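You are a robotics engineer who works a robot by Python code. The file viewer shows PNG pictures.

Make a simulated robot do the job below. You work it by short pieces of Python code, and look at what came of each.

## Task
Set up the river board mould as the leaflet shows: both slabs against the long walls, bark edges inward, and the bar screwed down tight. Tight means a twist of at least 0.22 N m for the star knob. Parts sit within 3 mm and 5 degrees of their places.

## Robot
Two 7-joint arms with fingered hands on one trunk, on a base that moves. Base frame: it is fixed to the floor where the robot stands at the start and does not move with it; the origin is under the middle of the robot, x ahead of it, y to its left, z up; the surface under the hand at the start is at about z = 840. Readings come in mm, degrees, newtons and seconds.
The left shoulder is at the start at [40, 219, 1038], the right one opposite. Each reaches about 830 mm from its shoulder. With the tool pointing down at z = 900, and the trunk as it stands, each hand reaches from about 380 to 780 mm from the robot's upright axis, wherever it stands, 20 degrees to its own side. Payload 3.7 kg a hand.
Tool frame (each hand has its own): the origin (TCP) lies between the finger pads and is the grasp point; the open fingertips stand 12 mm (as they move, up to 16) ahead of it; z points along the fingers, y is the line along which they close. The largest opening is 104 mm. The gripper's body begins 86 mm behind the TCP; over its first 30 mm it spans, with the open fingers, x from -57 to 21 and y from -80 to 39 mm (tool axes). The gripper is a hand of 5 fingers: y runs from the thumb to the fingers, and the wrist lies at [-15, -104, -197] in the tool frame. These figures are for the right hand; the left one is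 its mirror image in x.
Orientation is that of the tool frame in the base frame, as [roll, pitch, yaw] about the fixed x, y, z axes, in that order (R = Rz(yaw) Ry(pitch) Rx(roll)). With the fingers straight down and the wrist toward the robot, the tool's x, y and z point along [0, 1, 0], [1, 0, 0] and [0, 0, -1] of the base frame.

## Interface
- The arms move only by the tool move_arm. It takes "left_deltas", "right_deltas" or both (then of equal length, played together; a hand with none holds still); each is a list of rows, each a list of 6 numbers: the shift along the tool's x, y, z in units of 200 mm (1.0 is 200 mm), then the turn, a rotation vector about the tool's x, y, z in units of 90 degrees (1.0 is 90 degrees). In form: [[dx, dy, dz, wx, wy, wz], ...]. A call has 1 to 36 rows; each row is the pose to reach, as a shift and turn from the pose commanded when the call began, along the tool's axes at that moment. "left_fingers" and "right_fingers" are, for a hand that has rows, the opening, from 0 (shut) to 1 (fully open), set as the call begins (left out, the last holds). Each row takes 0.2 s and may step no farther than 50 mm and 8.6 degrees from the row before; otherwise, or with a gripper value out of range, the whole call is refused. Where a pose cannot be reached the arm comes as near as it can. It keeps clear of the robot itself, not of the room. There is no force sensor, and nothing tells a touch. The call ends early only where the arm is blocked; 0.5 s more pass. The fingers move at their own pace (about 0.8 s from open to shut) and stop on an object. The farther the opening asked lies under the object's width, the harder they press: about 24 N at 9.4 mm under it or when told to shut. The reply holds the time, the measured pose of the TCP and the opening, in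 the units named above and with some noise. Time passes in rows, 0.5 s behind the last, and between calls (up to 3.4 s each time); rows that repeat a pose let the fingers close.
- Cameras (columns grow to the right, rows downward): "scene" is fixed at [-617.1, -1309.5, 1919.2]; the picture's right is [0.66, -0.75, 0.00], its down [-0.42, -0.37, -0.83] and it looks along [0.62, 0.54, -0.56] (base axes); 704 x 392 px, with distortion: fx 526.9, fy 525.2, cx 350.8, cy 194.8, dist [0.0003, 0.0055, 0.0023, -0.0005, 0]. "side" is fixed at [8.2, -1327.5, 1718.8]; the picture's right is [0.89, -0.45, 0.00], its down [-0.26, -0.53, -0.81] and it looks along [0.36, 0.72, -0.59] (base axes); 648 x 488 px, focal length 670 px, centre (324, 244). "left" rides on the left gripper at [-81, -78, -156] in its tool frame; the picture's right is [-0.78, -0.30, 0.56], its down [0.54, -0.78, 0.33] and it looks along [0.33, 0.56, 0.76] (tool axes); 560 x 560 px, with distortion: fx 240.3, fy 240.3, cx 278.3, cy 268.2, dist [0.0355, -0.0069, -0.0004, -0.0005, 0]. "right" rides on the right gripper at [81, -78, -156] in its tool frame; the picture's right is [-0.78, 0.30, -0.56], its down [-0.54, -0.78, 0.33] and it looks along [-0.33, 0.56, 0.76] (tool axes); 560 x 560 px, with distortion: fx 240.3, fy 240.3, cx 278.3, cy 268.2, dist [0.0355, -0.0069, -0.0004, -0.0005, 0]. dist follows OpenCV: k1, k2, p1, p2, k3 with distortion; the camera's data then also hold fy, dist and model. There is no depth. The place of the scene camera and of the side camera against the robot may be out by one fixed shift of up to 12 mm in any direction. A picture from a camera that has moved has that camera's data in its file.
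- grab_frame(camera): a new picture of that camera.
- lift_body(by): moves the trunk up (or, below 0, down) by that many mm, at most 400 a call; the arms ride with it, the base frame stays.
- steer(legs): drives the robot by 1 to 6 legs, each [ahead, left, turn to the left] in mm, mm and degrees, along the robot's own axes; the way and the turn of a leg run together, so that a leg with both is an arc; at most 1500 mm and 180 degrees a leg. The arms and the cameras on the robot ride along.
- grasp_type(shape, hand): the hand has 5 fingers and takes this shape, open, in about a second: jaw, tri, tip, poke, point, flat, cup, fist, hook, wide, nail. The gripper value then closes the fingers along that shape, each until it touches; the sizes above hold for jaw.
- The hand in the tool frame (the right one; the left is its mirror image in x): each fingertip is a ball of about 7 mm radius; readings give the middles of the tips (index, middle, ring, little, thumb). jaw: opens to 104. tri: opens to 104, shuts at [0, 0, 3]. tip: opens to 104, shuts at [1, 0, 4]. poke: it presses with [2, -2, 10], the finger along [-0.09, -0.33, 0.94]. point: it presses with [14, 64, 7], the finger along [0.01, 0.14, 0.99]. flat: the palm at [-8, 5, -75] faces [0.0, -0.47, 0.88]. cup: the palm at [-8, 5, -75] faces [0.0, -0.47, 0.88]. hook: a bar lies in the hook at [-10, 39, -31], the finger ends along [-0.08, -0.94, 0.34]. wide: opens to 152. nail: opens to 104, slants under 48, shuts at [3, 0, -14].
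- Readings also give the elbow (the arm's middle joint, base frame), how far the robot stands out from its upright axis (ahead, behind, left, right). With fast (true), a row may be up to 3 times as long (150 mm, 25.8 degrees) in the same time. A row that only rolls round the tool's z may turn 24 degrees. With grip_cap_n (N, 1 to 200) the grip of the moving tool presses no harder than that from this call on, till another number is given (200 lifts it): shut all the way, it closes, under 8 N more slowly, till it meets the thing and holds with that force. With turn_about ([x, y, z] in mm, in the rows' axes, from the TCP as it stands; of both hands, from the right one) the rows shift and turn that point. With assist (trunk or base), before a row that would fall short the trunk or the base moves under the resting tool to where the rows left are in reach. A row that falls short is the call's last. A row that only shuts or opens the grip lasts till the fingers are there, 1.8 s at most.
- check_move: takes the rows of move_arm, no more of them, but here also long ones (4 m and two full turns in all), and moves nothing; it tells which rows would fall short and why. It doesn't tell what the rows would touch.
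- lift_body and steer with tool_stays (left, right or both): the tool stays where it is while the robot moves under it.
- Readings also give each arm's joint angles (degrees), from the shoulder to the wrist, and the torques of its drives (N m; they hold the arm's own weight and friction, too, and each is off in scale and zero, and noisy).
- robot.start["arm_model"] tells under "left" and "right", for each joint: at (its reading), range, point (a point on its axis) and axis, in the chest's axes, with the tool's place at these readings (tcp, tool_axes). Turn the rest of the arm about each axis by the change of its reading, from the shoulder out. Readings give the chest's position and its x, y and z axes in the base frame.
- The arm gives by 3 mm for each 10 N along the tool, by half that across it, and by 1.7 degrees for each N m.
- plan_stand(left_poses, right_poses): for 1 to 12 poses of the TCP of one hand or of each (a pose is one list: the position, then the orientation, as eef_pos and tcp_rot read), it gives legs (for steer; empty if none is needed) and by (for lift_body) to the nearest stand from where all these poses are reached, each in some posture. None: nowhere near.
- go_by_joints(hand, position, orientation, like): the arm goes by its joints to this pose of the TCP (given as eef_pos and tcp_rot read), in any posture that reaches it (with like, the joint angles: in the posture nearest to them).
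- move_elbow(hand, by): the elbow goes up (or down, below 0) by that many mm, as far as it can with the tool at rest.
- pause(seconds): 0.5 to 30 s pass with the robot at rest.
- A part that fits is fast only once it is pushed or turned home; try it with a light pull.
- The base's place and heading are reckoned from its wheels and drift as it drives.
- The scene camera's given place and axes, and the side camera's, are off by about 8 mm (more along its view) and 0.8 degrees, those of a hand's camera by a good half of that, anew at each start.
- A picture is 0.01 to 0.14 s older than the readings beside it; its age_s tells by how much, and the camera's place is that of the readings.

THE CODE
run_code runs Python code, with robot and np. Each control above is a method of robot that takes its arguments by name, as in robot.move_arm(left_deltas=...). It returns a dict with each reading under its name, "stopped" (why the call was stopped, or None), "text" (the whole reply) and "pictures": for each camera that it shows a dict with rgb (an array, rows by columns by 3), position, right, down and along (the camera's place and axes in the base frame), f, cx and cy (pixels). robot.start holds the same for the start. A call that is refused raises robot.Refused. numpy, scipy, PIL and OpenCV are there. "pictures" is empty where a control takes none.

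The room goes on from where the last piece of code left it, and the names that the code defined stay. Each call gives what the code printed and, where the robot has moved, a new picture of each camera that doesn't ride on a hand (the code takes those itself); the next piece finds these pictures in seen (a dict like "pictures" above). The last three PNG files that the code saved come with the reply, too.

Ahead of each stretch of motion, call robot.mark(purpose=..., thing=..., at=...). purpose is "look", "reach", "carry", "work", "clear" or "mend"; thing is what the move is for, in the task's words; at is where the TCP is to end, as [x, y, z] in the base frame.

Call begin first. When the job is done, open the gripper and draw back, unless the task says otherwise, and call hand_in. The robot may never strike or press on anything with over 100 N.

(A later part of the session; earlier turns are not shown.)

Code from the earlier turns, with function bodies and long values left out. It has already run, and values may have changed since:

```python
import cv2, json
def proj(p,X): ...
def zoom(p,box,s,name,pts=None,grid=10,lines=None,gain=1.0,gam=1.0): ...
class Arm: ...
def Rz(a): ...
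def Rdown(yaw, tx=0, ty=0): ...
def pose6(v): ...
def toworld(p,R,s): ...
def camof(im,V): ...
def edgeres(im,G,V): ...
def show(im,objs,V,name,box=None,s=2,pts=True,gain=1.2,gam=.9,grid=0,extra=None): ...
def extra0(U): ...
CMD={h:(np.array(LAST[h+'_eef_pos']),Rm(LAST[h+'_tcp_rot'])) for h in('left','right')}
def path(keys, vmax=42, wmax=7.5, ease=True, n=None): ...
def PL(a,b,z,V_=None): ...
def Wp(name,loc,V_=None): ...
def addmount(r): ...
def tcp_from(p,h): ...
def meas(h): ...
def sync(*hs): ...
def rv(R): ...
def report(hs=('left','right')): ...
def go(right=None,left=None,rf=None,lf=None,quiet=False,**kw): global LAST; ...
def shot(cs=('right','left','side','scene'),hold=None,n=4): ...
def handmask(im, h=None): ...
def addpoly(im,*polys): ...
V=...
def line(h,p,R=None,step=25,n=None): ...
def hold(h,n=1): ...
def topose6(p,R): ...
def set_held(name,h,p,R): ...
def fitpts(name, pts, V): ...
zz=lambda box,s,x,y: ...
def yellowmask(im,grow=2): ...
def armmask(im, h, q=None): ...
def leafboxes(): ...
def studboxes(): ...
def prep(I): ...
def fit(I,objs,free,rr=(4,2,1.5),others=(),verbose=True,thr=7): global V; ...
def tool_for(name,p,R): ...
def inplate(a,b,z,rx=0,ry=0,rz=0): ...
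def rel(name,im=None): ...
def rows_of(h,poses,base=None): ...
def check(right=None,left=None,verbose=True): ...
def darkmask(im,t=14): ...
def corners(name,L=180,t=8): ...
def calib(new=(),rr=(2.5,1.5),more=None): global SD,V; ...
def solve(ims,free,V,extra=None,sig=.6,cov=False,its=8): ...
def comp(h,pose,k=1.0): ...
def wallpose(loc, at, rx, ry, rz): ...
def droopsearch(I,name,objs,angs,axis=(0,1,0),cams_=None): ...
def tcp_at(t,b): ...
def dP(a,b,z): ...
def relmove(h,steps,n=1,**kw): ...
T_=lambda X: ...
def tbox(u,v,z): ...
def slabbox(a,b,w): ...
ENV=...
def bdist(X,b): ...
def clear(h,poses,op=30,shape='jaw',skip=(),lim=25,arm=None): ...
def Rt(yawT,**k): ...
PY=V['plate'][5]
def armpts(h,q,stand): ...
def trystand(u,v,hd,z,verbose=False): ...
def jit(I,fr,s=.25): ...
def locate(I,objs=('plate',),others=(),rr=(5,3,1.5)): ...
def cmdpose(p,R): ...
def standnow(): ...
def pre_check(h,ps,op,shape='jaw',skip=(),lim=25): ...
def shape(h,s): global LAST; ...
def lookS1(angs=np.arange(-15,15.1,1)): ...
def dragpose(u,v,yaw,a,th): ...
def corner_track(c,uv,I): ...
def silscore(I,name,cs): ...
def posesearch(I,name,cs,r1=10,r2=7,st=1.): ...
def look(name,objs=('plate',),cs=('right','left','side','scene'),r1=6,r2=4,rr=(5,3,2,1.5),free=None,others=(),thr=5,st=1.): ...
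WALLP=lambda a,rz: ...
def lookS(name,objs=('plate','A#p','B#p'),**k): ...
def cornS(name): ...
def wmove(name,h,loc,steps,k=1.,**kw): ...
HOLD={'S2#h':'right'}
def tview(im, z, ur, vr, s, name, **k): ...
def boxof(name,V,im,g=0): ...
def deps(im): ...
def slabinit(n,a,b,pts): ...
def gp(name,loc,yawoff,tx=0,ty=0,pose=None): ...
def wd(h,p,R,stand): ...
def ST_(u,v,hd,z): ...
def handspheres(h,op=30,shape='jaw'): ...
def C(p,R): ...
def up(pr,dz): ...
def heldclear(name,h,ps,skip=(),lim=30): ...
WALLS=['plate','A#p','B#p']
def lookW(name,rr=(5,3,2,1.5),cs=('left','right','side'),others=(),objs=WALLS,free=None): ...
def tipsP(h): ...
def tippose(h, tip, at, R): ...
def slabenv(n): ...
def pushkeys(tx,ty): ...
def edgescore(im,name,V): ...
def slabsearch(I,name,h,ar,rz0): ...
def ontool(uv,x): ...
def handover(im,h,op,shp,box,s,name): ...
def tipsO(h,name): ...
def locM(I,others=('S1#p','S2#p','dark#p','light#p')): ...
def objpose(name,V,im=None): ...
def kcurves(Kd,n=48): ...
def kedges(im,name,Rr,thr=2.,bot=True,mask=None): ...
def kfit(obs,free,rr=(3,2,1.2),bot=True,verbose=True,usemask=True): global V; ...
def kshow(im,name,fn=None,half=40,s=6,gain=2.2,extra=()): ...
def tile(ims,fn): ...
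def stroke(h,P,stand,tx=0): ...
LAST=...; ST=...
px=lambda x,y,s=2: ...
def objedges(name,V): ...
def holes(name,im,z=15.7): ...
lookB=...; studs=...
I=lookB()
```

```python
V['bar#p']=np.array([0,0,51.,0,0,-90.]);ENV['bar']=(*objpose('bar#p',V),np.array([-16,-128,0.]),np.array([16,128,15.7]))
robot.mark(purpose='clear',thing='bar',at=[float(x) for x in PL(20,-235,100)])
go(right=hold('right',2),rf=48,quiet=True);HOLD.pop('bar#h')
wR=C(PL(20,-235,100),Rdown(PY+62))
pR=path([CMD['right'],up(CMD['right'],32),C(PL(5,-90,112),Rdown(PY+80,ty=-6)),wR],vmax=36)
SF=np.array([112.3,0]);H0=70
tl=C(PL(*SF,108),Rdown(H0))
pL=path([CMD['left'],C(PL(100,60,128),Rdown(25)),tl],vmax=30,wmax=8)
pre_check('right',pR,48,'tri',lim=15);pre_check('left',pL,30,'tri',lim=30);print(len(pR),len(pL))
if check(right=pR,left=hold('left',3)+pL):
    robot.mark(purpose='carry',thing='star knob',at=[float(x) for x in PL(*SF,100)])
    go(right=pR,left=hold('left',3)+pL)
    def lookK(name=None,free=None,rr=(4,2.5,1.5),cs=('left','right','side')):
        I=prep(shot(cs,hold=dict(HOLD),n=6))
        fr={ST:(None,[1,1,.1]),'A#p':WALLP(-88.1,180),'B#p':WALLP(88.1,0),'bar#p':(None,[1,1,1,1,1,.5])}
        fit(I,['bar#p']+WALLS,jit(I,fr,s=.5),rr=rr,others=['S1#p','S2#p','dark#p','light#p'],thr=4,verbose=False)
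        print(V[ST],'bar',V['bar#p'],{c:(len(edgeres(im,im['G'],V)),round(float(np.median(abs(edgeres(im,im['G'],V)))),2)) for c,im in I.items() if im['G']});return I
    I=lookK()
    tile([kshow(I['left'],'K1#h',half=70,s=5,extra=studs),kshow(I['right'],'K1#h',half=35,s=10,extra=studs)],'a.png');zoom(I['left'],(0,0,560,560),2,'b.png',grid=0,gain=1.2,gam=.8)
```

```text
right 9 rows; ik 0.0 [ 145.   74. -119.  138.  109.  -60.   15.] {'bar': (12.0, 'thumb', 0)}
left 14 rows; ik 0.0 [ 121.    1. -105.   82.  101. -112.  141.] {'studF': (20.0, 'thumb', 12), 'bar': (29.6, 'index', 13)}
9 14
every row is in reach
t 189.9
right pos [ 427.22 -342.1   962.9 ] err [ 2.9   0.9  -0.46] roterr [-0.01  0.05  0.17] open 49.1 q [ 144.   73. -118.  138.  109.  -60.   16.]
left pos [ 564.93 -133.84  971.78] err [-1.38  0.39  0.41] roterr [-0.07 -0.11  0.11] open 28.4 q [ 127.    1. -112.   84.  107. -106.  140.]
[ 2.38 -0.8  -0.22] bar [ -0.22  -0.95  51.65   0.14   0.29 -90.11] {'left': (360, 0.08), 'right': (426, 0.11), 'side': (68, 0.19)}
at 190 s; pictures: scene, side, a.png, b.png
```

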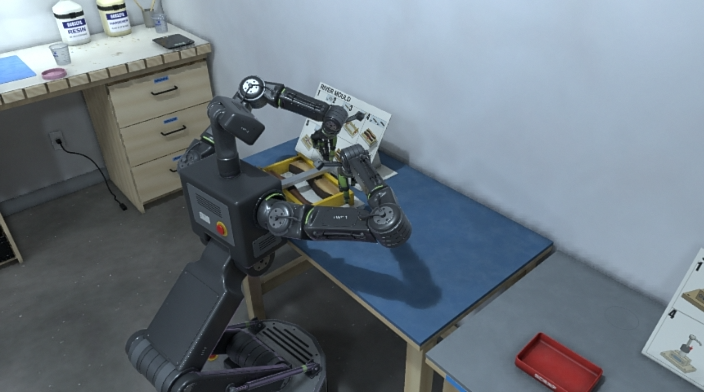

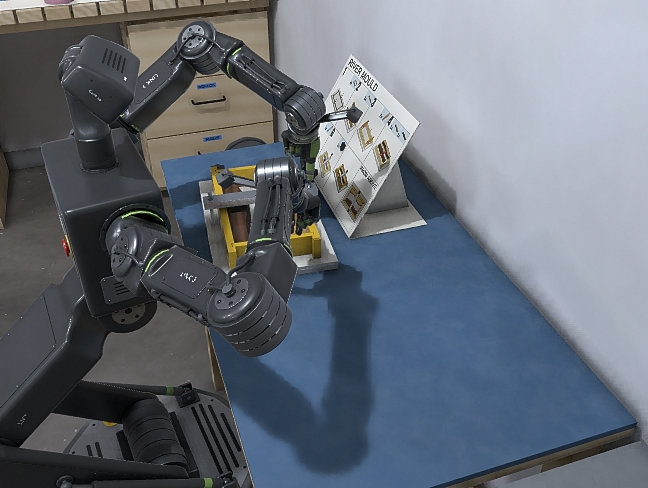

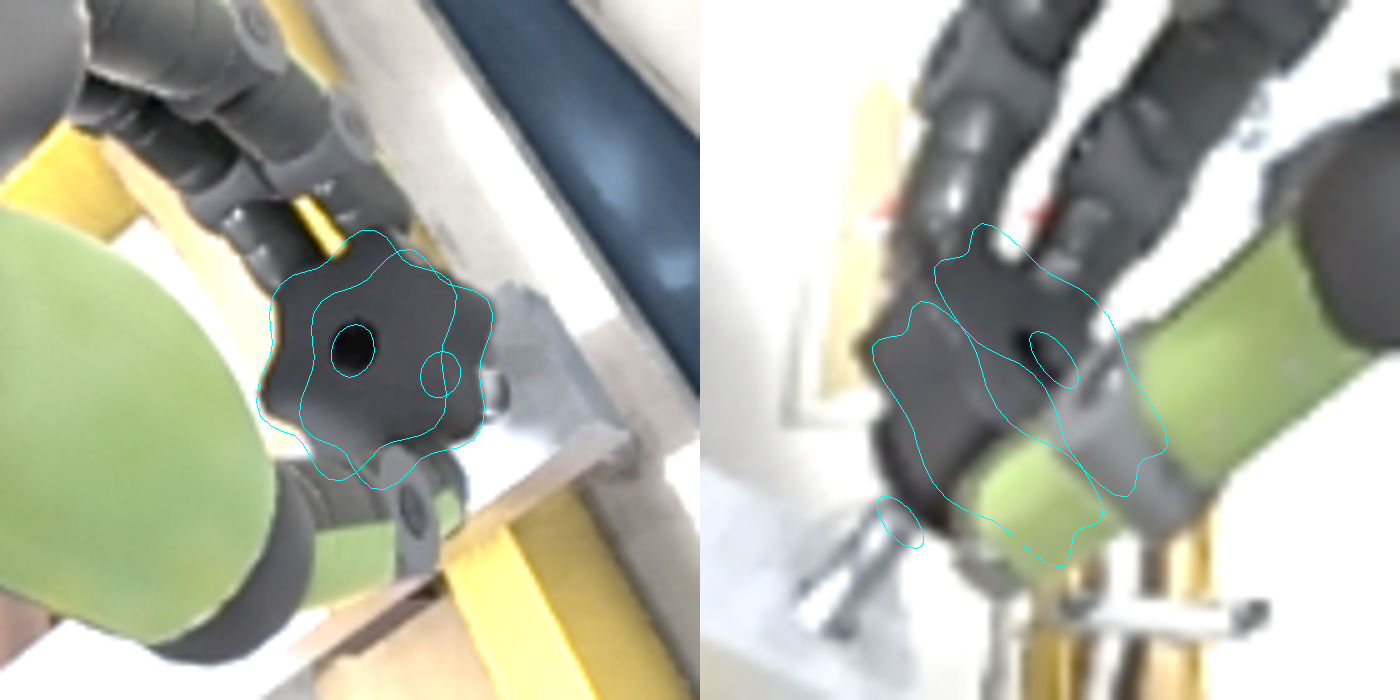

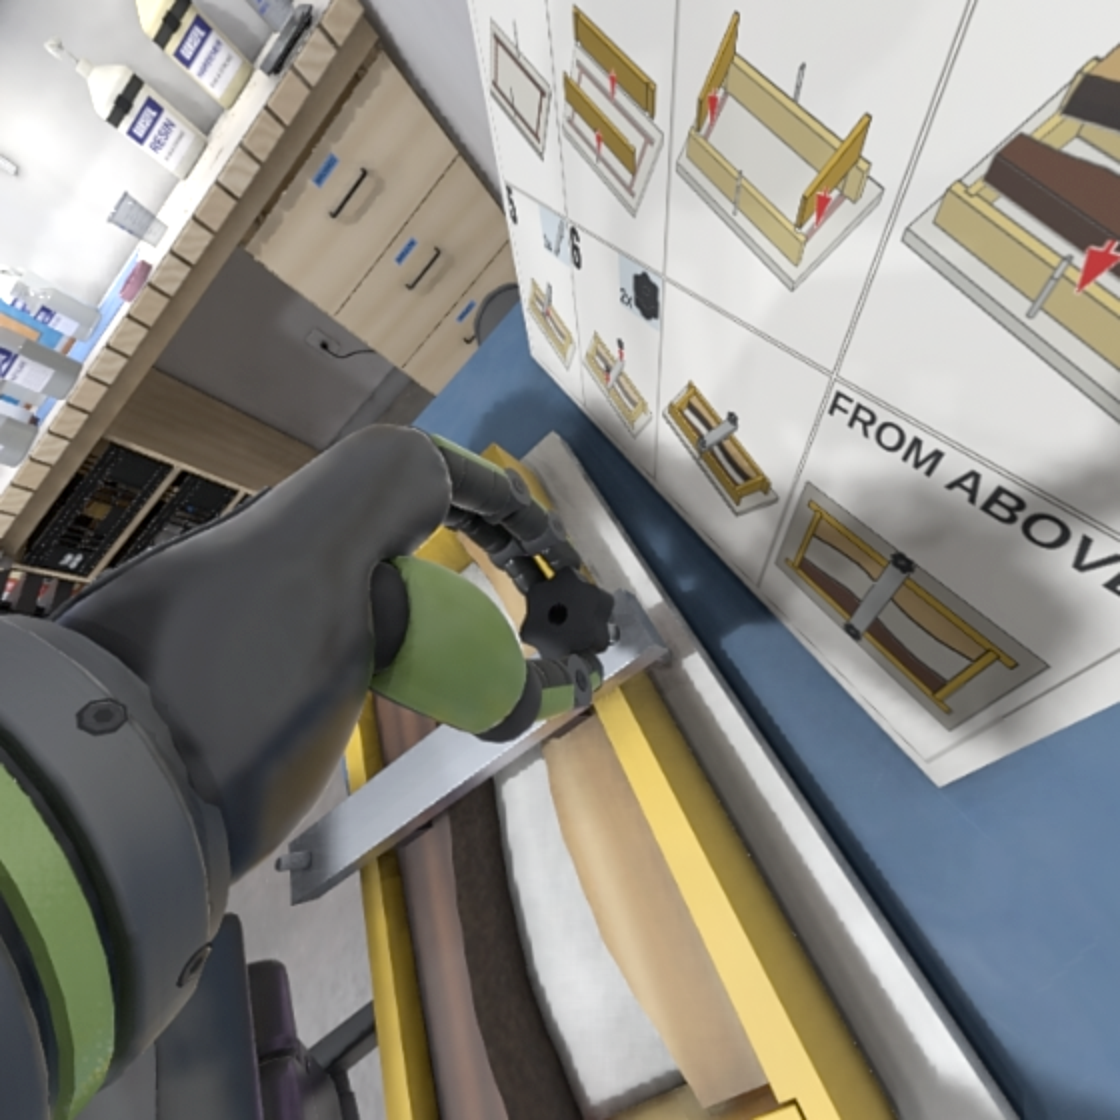

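```python
def kmask(im,h):
    # mask only the fingers of hand h (thumb and two fingers near their tips), and only where they are nearer than the knob
    q=camof(im,V);tp,tR=toworld(*im['tcp'][h],V[im['st']]);m=np.zeros(im['rgb'].shape[:2],np.uint8);dk=np.linalg.norm(tp-q['position'])
    for i in(0,1,4):
        t=im['tips'][h][i];t2=t+([0,-5,-25] if i==4 else [0,12,-15]);t3=t2+([0,-8,-30] if i==4 else [0,10,-22])
        if np.linalg.norm(tp+tR@t-q['position'])>dk+3: continue
        for c in np.r_[np.linspace(t,t2,6),np.linspace(t2,t3,6)]:
            X=tp+tR@c;u=proj(q,X)[0];cv2.circle(m,(int(round(u[0])),int(round(u[1]))),int(10.5/np.linalg.norm(X-q['position'])*q['f']+1),1,-1)
    return m
def kplate(name,h,I,cs=('left','right'),sd=(3,3,3,3,3,8),rr=(3,2,1.2)):
    n=name+'#p'
    for c in cs: I[c]['kmask']=kmask(I[c],h)
    kfit([(I[c],n) for c in cs],{n:list(sd)},rr=rr)
    p,R=pose6(V[n]);print('bottom',p+R@[0,0,-20],'axis',R[:,2])
p,R=rel('K1#h',I['left']);V['K1#p']=topose6(p,R);print(V['K1#p'],V['jjleft'],V['jjright'])
kplate('K1','left',I)
def hub(n,im,r=11,z=-20):
    p,R=objpose(n,V,im);t=np.linspace(0,2*np.pi,30);return [p+np.c_[r*np.cos(t),r*np.sin(t),0*t+z]@R.T]
tile([kshow(I['left'],'K1#p',half=50,s=7,extra=studs),kshow(I['right'],'K1#p',half=35,s=10,extra=studs+hub('K1#p',I['right']),gain=1.6)],'a.png')
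```

```text
[111.98  -2.53 112.02   0.07  -0.4   53.41] [ 0.41 -1.33 -0.26  0.   -0.   -0.02] [-1.17  0.63 -0.54 -0.02 -0.02  0.01]
K1#p [111.8   -0.85 109.8    1.04   0.36  52.13] sd [0.1  0.15 0.17 0.81 0.65 0.71]
[(52, 0.19), (33, 0.16)]
bottom [111.43  -0.72  89.8 ] axis [ 0.02 -0.01  1.  ]
at 190 s; pictures: a.png
```

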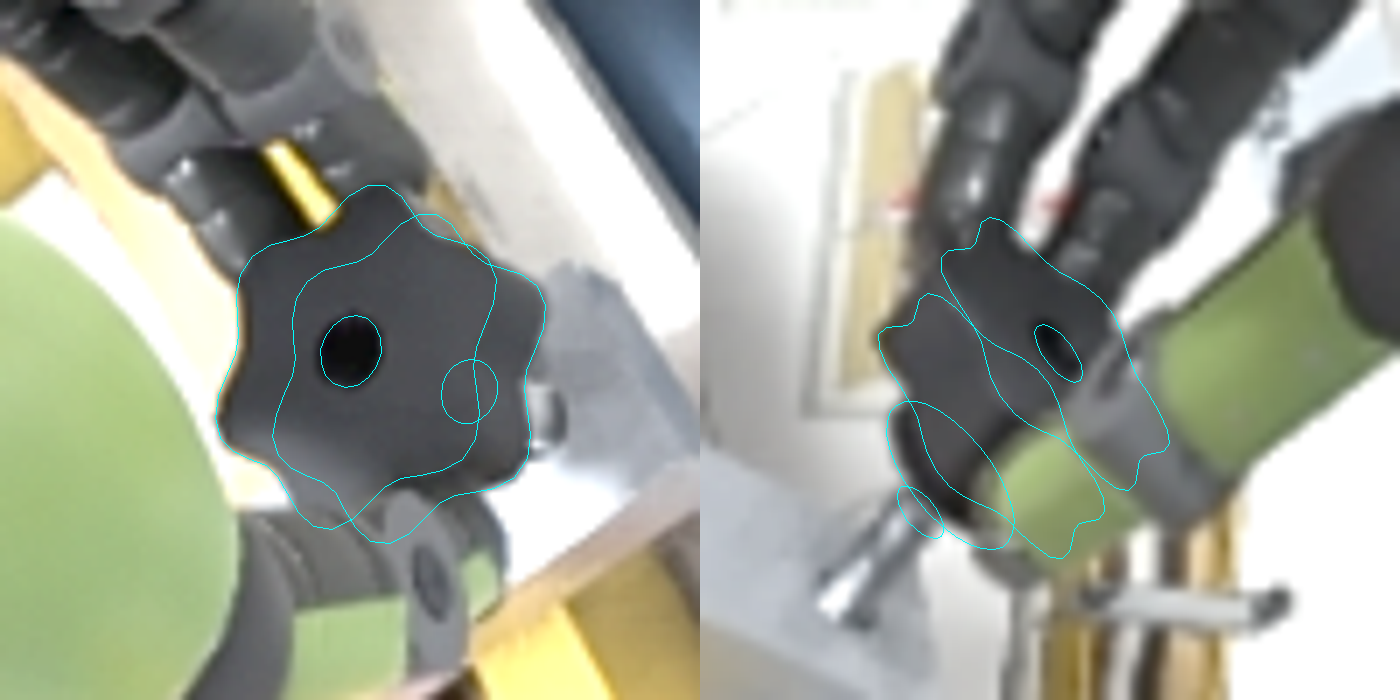

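```python
relmove('left',[(.8,.7,-4,1),(.8,.7,-7,1),(.8,.7,-8.8,1)])
print(LAST['left_fingertips'],LAST['left_joint torques'])
I=lookK();V['K1#p'][:3]+=[.8,.7,-8];kplate('K1','left',I)
tile([kshow(I['left'],'K1#p',half=50,s=7,extra=studs),kshow(I['right'],'K1#p',half=35,s=10,extra=studs+hub('K1#p',I['right']),gain=1.6)],'a.png')
```

```text
t 190.9
left pos [ 567.07 -133.59  961.85] err [-0.17  0.13 -0.71] roterr [ 0.05 -0.15  0.21] open 28.4 q [ 126.    1. -112.   84.  106. -105.  141.]
[[-8.6, 21.2, 4.1], [9.0, 22.9, 4.4], [25.4, -3.6, -64.8], [36.7, -6.4, -71.6], [0.5, -21.7, 3.6]] [15.85, 3.94, 4.85, -4.28, -0.51, -0.62, 0.16]
[ 1.98 -0.44 -0.26] bar [ -0.25  -1.13  51.79   0.13   0.26 -90.06] {'left': (361, 0.09), 'right': (420, 0.11), 'side': (71, 0.21)}
K1#p [112.88  -0.49 100.46   1.19   0.37  52.32] sd [0.1  0.16 0.17 0.79 0.68 0.72]
[(52, 0.15), (36, 0.21)]
bottom [112.47  -0.34  80.47] axis [ 0.02 -0.01  1.  ]
at 191 s; pictures: scene, side, a.png
```

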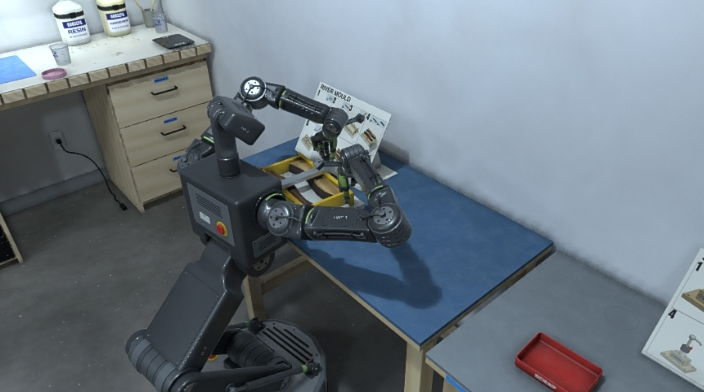

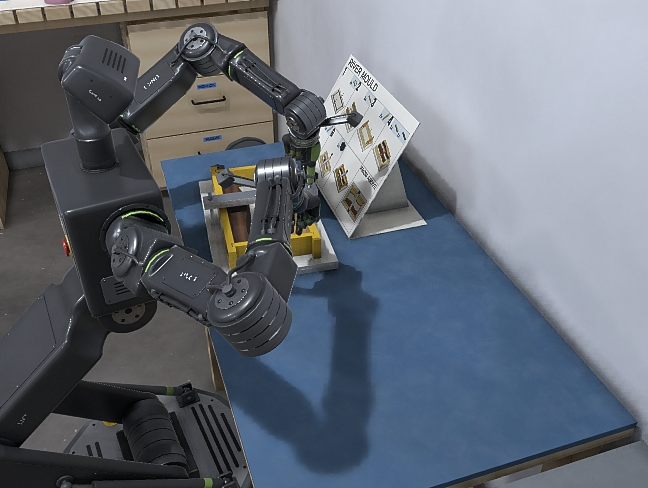

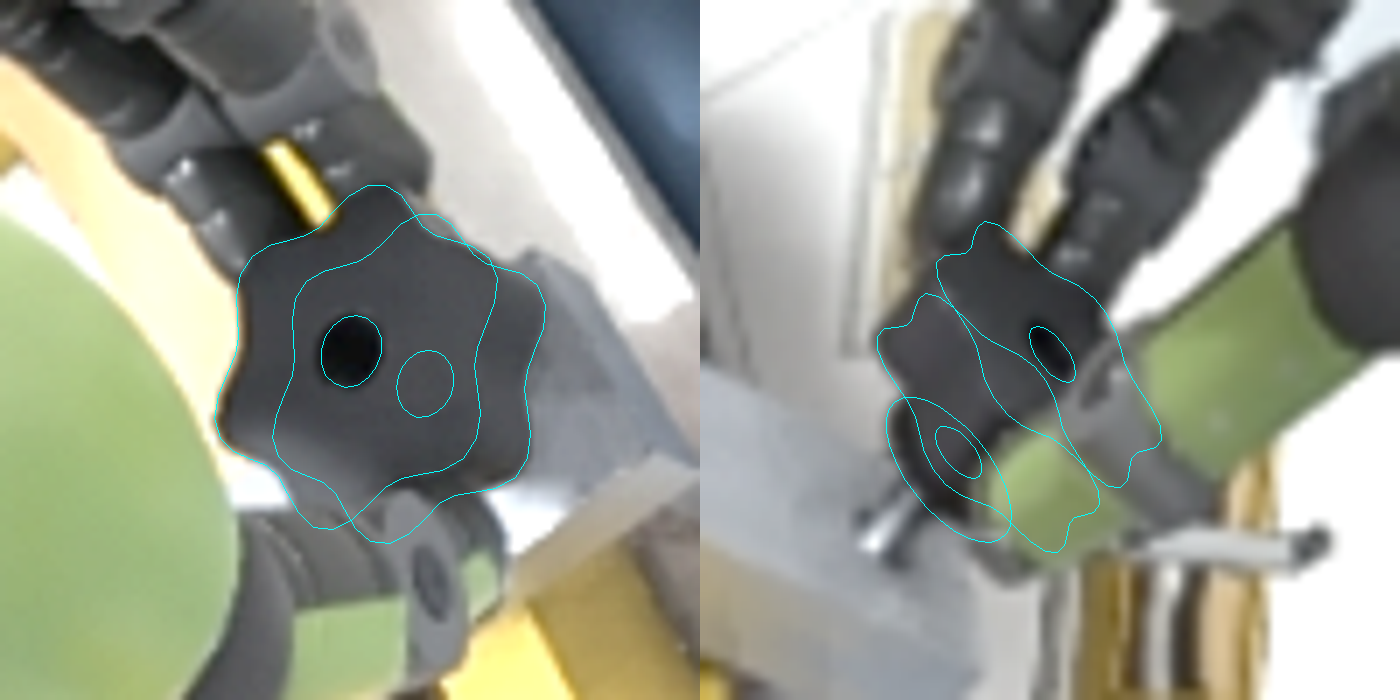

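```python
relmove('left',[(-.1,.2,-1.8,1),(-.1,.2,-3.5,1)])
print(LAST['left_fingertips'],LAST['left_joint torques'])
I=lookK();V['K1#p'][2]-=2;kplate('K1','left',I)
tile([kshow(I['left'],'K1#p',half=50,s=7,extra=studs),kshow(I['right'],'K1#p',half=35,s=10,extra=studs+hub('K1#p',I['right']),gain=1.6)],'a.png')
```

```text
t 191.6
left pos [ 567.27 -133.63  958.31] err [ 0.07 -0.12 -0.75] roterr [-0.09 -0.15  0.05] open 28.4 q [ 125.    1. -113.   84.  106. -105.  142.]
[[-8.6, 21.2, 4.1], [9.0, 22.9, 4.4], [25.4, -3.6, -64.8], [36.7, -6.4, -71.6], [0.5, -21.7, 3.6]] [15.57, 3.49, 4.72, -4.31, -0.46, -0.65, 0.12]
[ 1.37 -0.68 -0.18] bar [ -0.24  -1.24  51.86   0.16   0.24 -90.09] {'left': (358, 0.09), 'right': (422, 0.12), 'side': (70, 0.19)}
K1#p [112.14   0.21  96.9    0.85  -0.01  52.14] sd [0.1  0.17 0.19 0.82 0.69 0.72]
[(51, 0.15), (33, 0.3)]
bottom [111.91   0.4   76.9 ] axis [ 0.01 -0.01  1.  ]
at 192 s; pictures: scene, side, a.png
```

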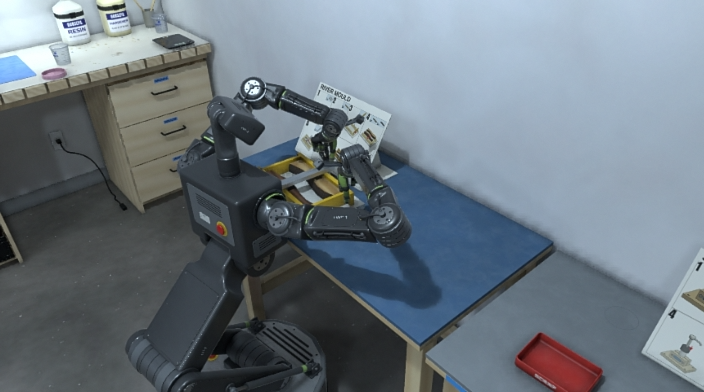

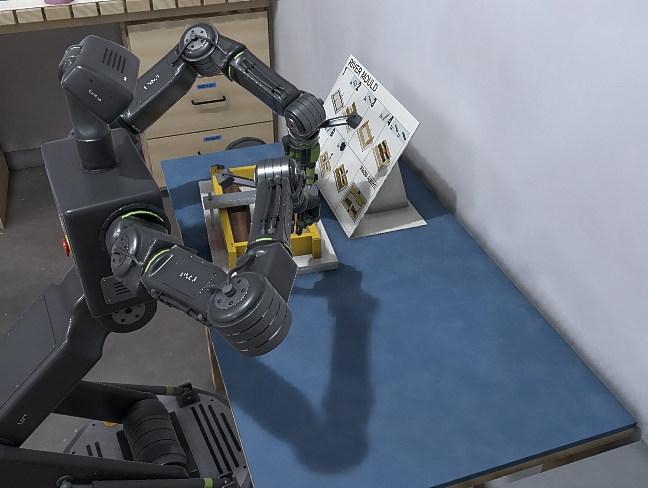

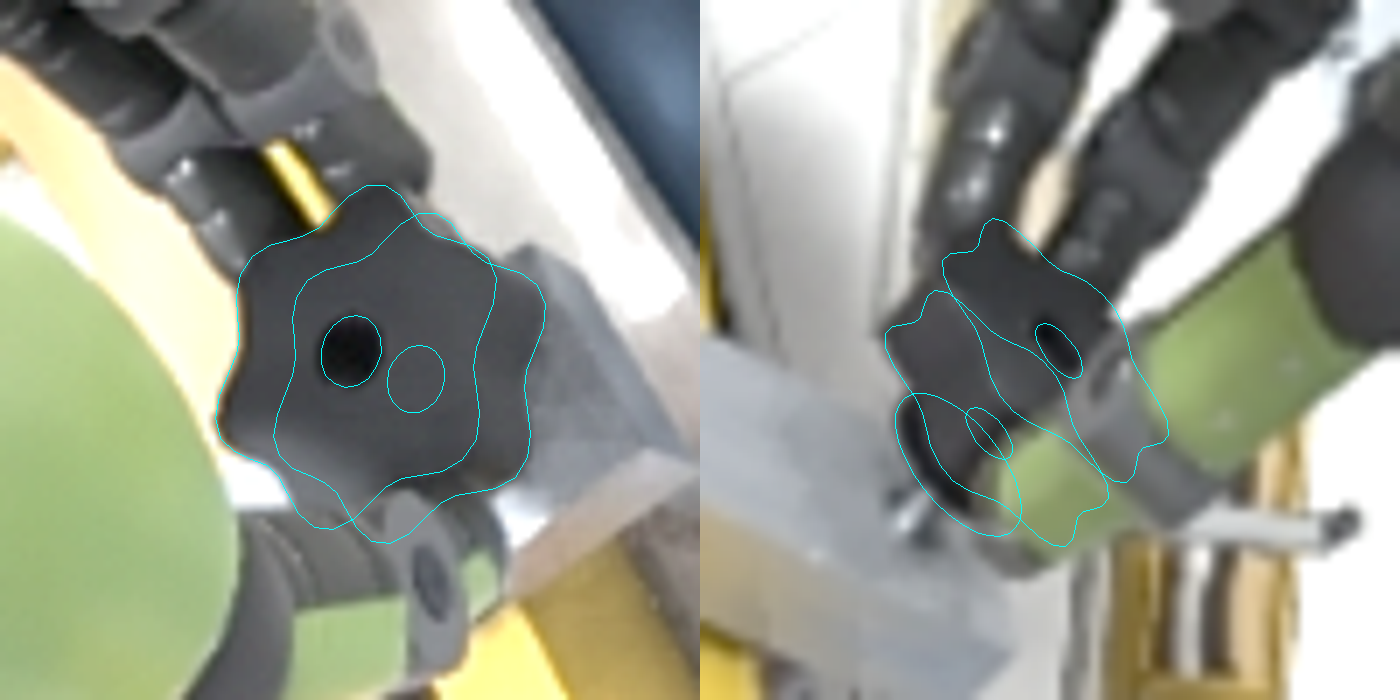

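```python
relmove('left',[(0,0,-2.5,1),(0,0,-5,1)])
print(LAST['left_fingertips'],LAST['left_joint torques'])
I=lookK();V['K1#p'][2]-=3.5;kplate('K1','left',I)
tile([kshow(I['left'],'K1#p',half=50,s=7,extra=studs),kshow(I['right'],'K1#p',half=35,s=10,extra=studs+hub('K1#p',I['right']),gain=1.6)],'a.png')
```

```text
t 192.3
left pos [ 566.39 -133.38  954.13] err [-0.8   0.12  0.07] roterr [-0.13 -0.16  0.09] open 28.3 q [ 125.    1. -113.   85.  106. -104.  142.]
[[-8.6, 21.2, 4.1], [9.0, 22.9, 4.4], [25.4, -3.6, -64.8], [36.7, -6.4, -71.6], [0.5, -21.7, 3.6]] [15.55, 3.87, 4.42, -4.08, -0.41, -0.84, 0.07]
[ 1.94 -0.68 -0.21] bar [ -0.24  -1.32  51.93   0.15   0.2  -90.08] {'left': (353, 0.09), 'right': (417, 0.12), 'side': (69, 0.19)}
K1#p [112.13  -0.27  92.41   0.19  -0.95  52.35] sd [0.1  0.16 0.17 0.69 0.67 0.79]
[(51, 0.18), (36, 0.21)]
bottom [112.28   0.03  72.41] axis [-0.01 -0.02  1.  ]
at 192 s; pictures: scene, side, a.png
```

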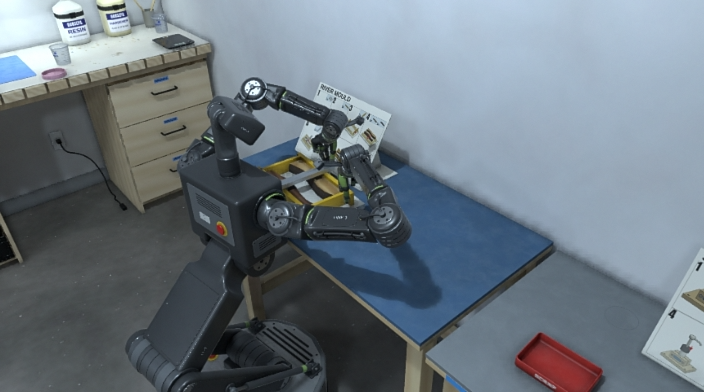

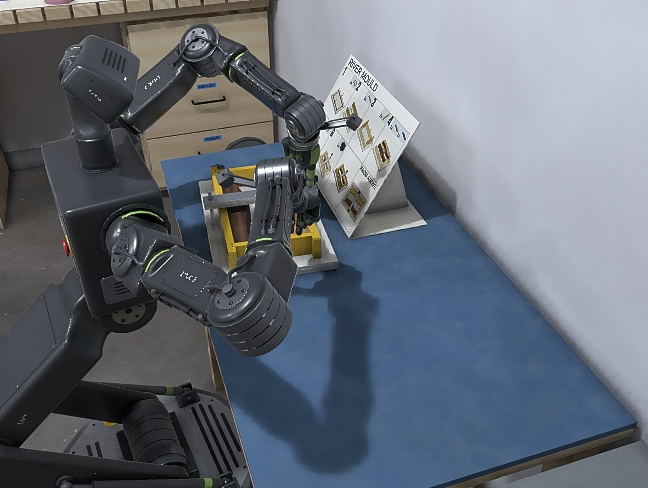

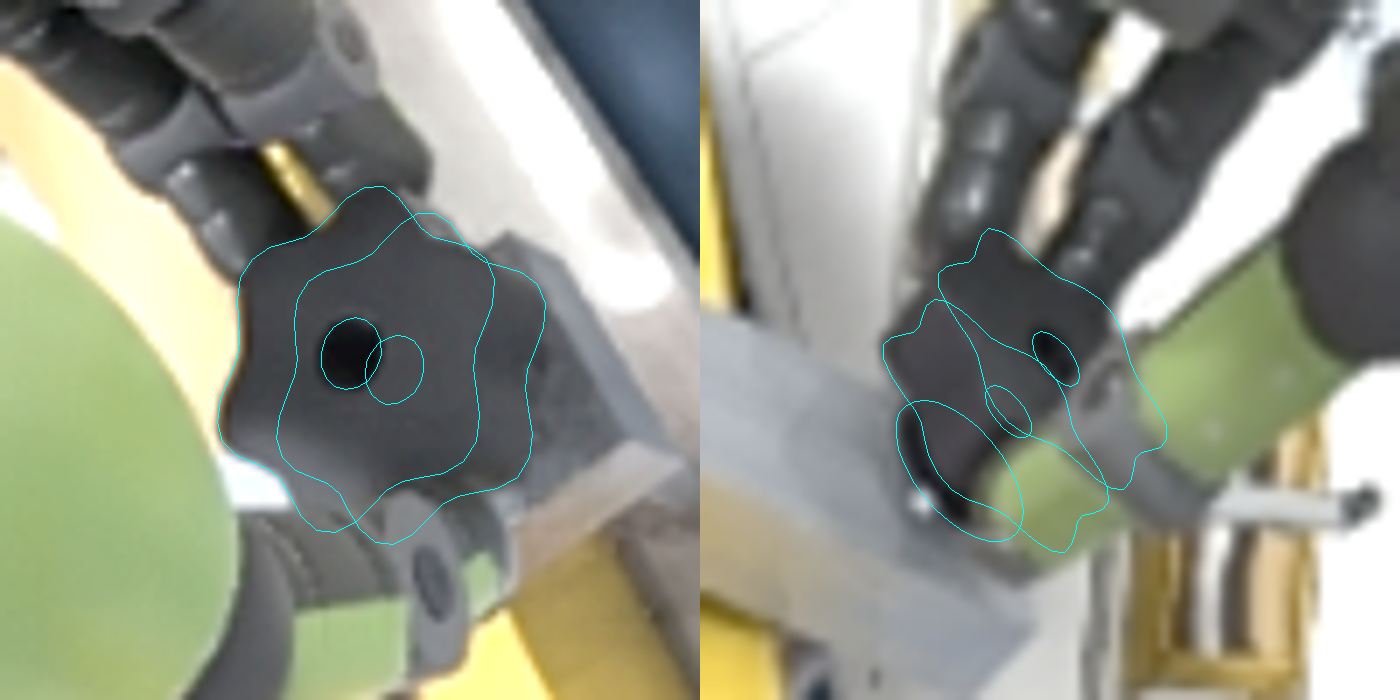

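```python
relmove('left',[(0,0,-1.5,1),(0,0,-3,1)])
print(LAST['left_fingertips'],LAST['left_joint torques'])
I=lookK();V['K1#p'][2]-=1.5;kplate('K1','left',I)
tile([kshow(I['left'],'K1#p',half=50,s=7,extra=studs),kshow(I['right'],'K1#p',half=35,s=10,extra=studs+hub('K1#p',I['right']),gain=1.6)],'a.png')
```

```text
t 193.0
left pos [ 566.13 -133.68  952.56] err [-1.06 -0.17  1.5 ] roterr [-0.11 -0.28  0.15] open 28.4 q [ 125.    1. -113.   85.  105. -104.  142.]
[[-8.6, 21.2, 4.1], [8.9, 22.8, 4.3], [25.4, -3.6, -64.8], [36.7, -6.4, -71.6], [-0.3, -22.3, 3.7]] [13.25, 2.86, 3.37, -3.65, -0.24, -0.49, 0.07]
[ 2.76 -0.38 -0.22] bar [ -0.28  -1.12  51.54   0.14   0.23 -90.09] {'left': (351, 0.08), 'right': (420, 0.11), 'side': (66, 0.22)}
K1#p [112.14  -0.05  92.03   0.92  -1.08  52.45] sd [0.1  0.16 0.17 0.71 0.64 0.75]
[(50, 0.2), (39, 0.31)]
bottom [112.12   0.44  72.04] axis [ 0.   -0.02  1.  ]
at 193 s; pictures: scene, side, a.png
```

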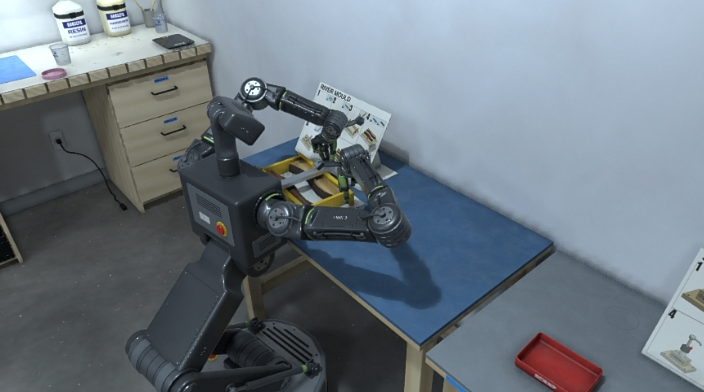

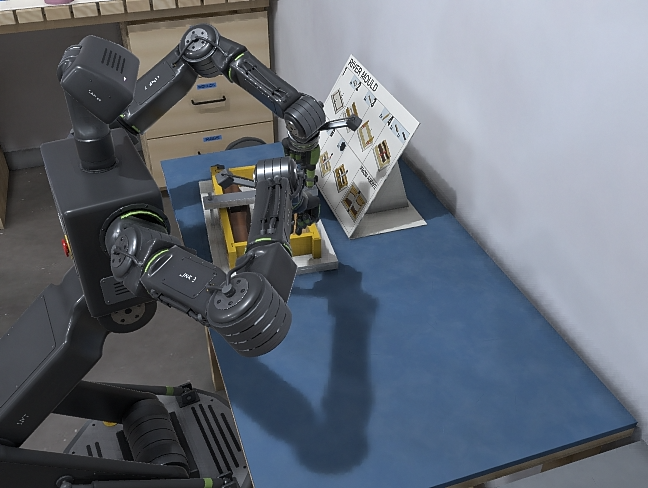

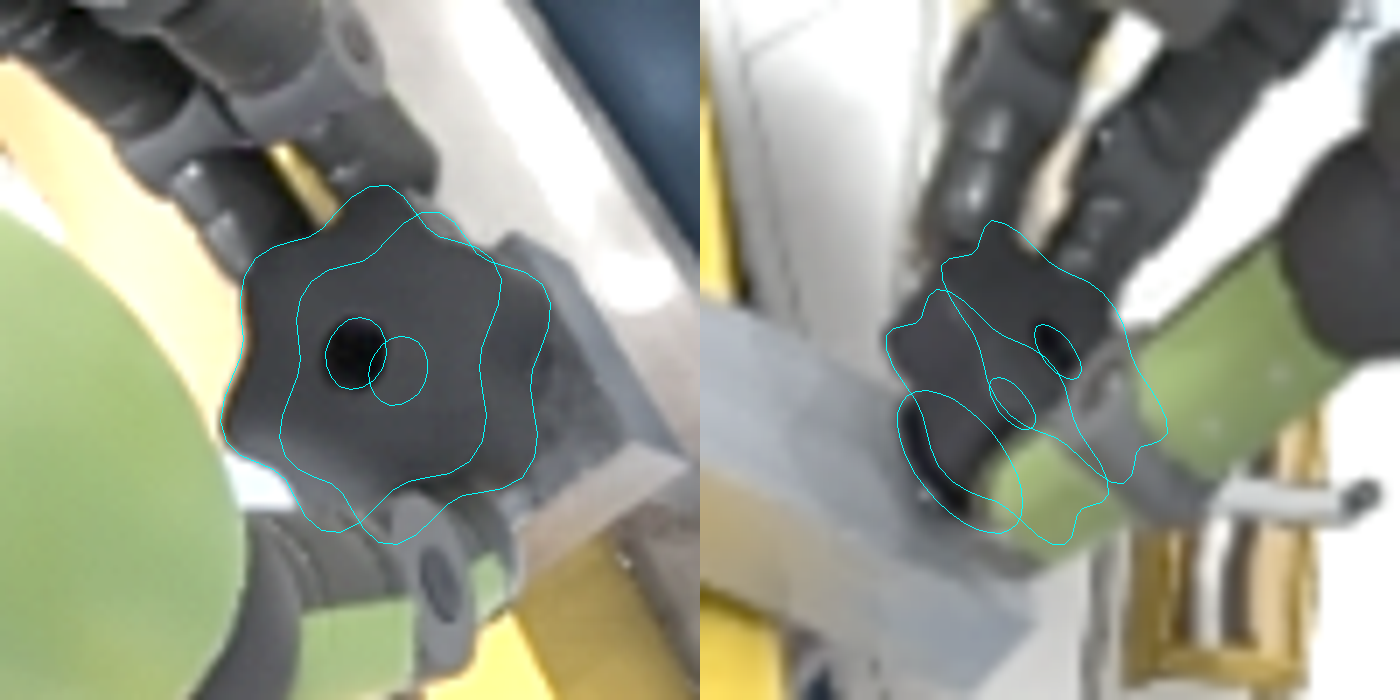

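```python
def rollps(h,ang,dz=0,step=23.5,shift=None):
    # ang>0: clockwise seen from above; eased rows that only roll about the tool's z
    p0,R0=CMD[h];A=abs(ang);n=int(np.ceil(A/step+.9));w=np.ones(n)
    if n>2: w[0]=.6;w[-1]=.5
    s=np.cumsum(w)/w.sum()
    sh=np.zeros(3) if shift is None else np.array(shift)
    return [(p0+R0[:,2]*dz*x+sh*x,R0@Rz(ang*x)) for x in s]
def tcpP(h):
    p,R=toworld(*meas(h),V[ST]);pp,pR=pose6(V['plate']);return (p-pp)@pR,np.degrees(np.arctan2(R[1,1],R[0,1]))
print(tcpP('left'),LAST["left joints allow a turn about the tool's z of"])
ps=rollps('left',180);pre_check('left',ps,30,'tri',lim=30,skip=('studF','bar'))
robot.mark(purpose='work',thing='star knob',at=[float(x) for x in PL(*SF,89)])
if check(left=ps):
    go(left=ps);print(tcpP('left'),LAST['left_fingertips'],LAST['left_joint torques'],LAST["left joints allow a turn about the tool's z of"])
    I=lookK();V['K1#p'][2]-=.6;V['K1#p'][3:5]=0;kplate('K1','left',I)
    tile([kshow(I['left'],'K1#p',half=50,s=7,extra=studs),kshow(I['right'],'K1#p',half=35,s=10,extra=studs+hub('K1#p',I['right']),gain=1.6)],'a.png')
```

```text
(array([112.38,   0.02,  89.2 ]), np.float64(70.20470307417584)) [280.0, -60.0]
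left 9 rows; ik 0.0 [101.  27. -86.  80. 128. -79. -56.] {}
every row is in reach
t 195.1
left pos [ 566.8  -135.02  952.44] err [-0.39 -1.52  1.38] roterr [-0.1  -0.3   0.11] open 29.9 q [ 94.  26. -76.  81. 121. -84. -52.]
(array([113.33,  -1.15,  89.08]), np.float64(-109.82895223441152)) [[-8.6, 21.2, 4.1], [7.5, 21.3, 3.1], [25.4, -3.6, -64.8], [36.7, -6.4, -71.6], [-0.4, -21.4, 2.9]] [17.08, -0.5, 6.94, -0.9, 0.99, 0.1, 0.12] [100.0, -240.0]
[ 1.21 -1.72 -0.08] bar [ -0.4   -0.34  51.69   0.17   0.77 -90.06] {'left': (539, 0.07), 'right': (409, 0.13), 'side': (71, 0.21)}
K1#p [111.73   0.7   92.19  -1.11   0.8   53.85] sd [0.11 0.12 0.14 0.56 0.7  0.72]
[(51, 0.2), (33, 0.37)]
bottom [111.87   0.24  72.19] axis [-0.01  0.02  1.  ]
at 195 s; pictures: scene, side, a.png
```

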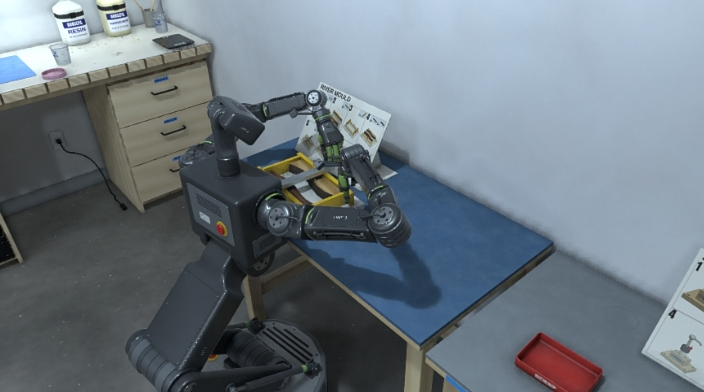

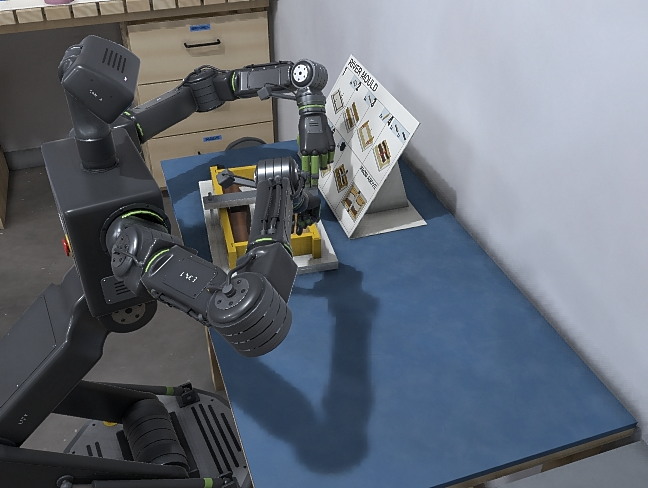

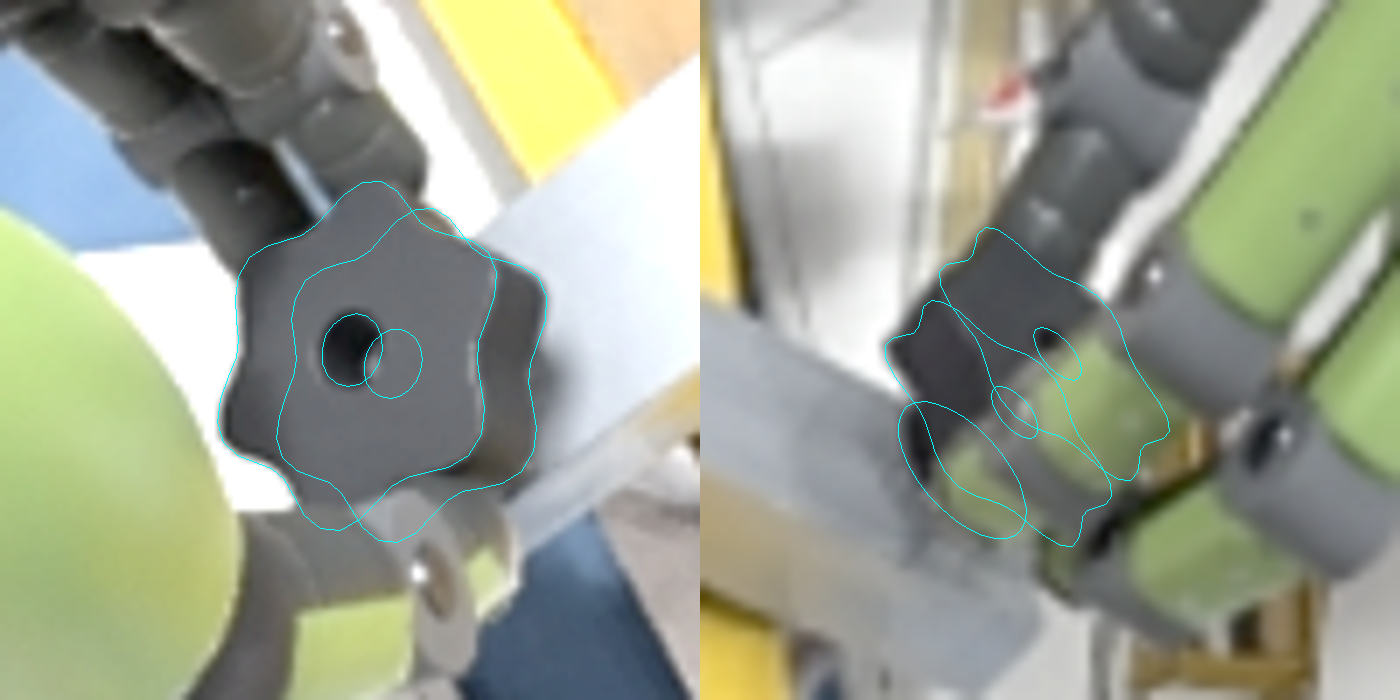

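```python
for A in(30,60,80):
    ps=rollps('left',A);pre_check('left',ps,30,'tri',lim=30,skip=('studF','bar'));check(left=ps)
for A in(-200,-220,-240):
    ps=rollps('left',A);pre_check('left',ps,50,'tri',lim=30,skip=('studF','bar'));check(left=ps)
```

```text
left 3 rows; ik 0.0 [  94.   15.  -75.   64.  125. -104.  -81.] {'B': (29.6, 'index', 2)}
every row is in reach
left 4 rows; ik 0.001 [ 108.    4. -105.   50.  144. -112. -119.] {'B': (29.6, 'index', 3)}
every row is in reach
left 5 rows; ik 0.019 [ 119.   -6. -134.   49.  161. -112. -149.] {'B': (29.6, 'index', 4)}
every row is in reach
left 10 rows; ik 0.001 [ 121.   -4. -114.   73.  113. -112.  154.] {'B': (29.6, 'middle', 9)}
every row is in reach
left 11 rows; ik 0.001 [ 124.  -10. -126.   62.  130. -112.  163.] {'B': (29.6, 'middle', 10)}
every row is in reach
left 12 rows; ik 0.007 [ 126.  -17. -144.   53.  153. -112.  169.] {'B': (29.6, 'index', 11)}
every row is in reach
at 195 s; pictures: scene, side
```

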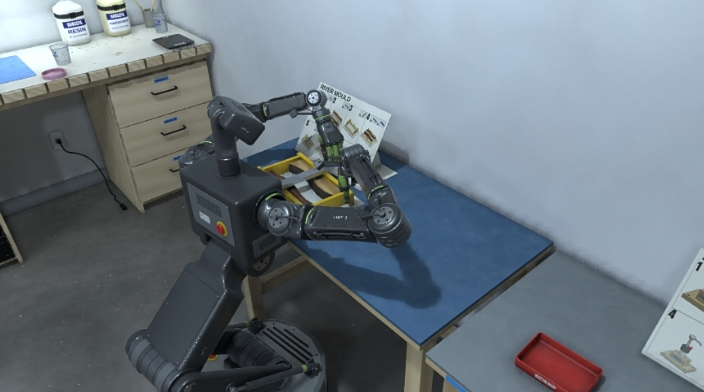

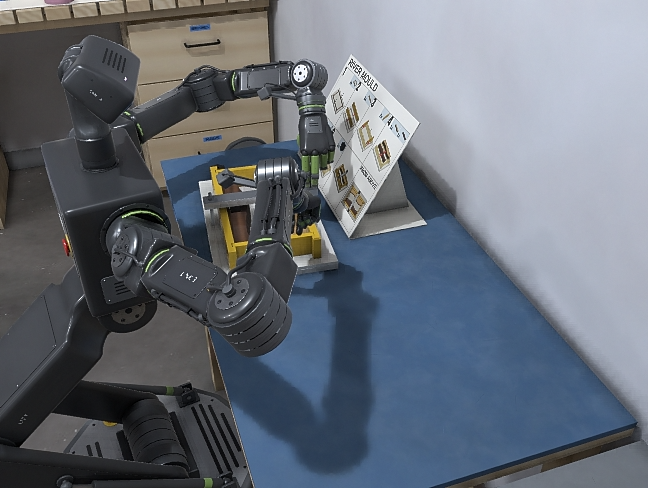

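```python
go(left=rollps('left',45),quiet=True)
go(left=hold('left',1),lf=48,quiet=True);HOLD.clear()
go(left=rollps('left',-240));print(tcpP('left'))
I=lookK();V['K1#p'][3:5]=0;V['K1#p'][5]-=45;kplate('K1','left',I,sd=(2,2,3,1,1,8))
print(tipsO('left','K1#p'))
tile([kshow(I['left'],'K1#p',half=50,s=7,extra=studs),kshow(I['right'],'K1#p',half=35,s=10,extra=studs+hub('K1#p',I['right']),gain=1.6)],'a.png')
```

```text
t 200.6
left pos [ 566.13 -132.53  951.35] err [-1.06  0.98  0.29] roterr [ 0.03 -0.07  0.18] open 48.0 q [ 121.   -2. -112.   77.  110. -111.  152.]
(array([110.92,   0.87,  87.99]), np.float64(85.37560816141925))
[ 2.52 -1.06 -0.18] bar [ -0.17  -0.91  51.75   0.28   0.23 -90.31] {'left': (297, 0.09), 'right': (411, 0.12), 'side': (66, 0.19)}
K1#p [112.17  -0.42  91.57  -0.03  -0.09   7.87] sd [0.1  0.1  0.12 0.45 0.5  0.58]
[(65, 0.19), (65, 0.29)]
bottom [112.2   -0.43  71.57] axis [-0.  0.  1.]
[[  7.2  31.9  -7.3]
 [ -9.2  32.   -7.7]
 [  0.4 -30.4  -6.3]]
at 201 s; pictures: scene, side, a.png
```

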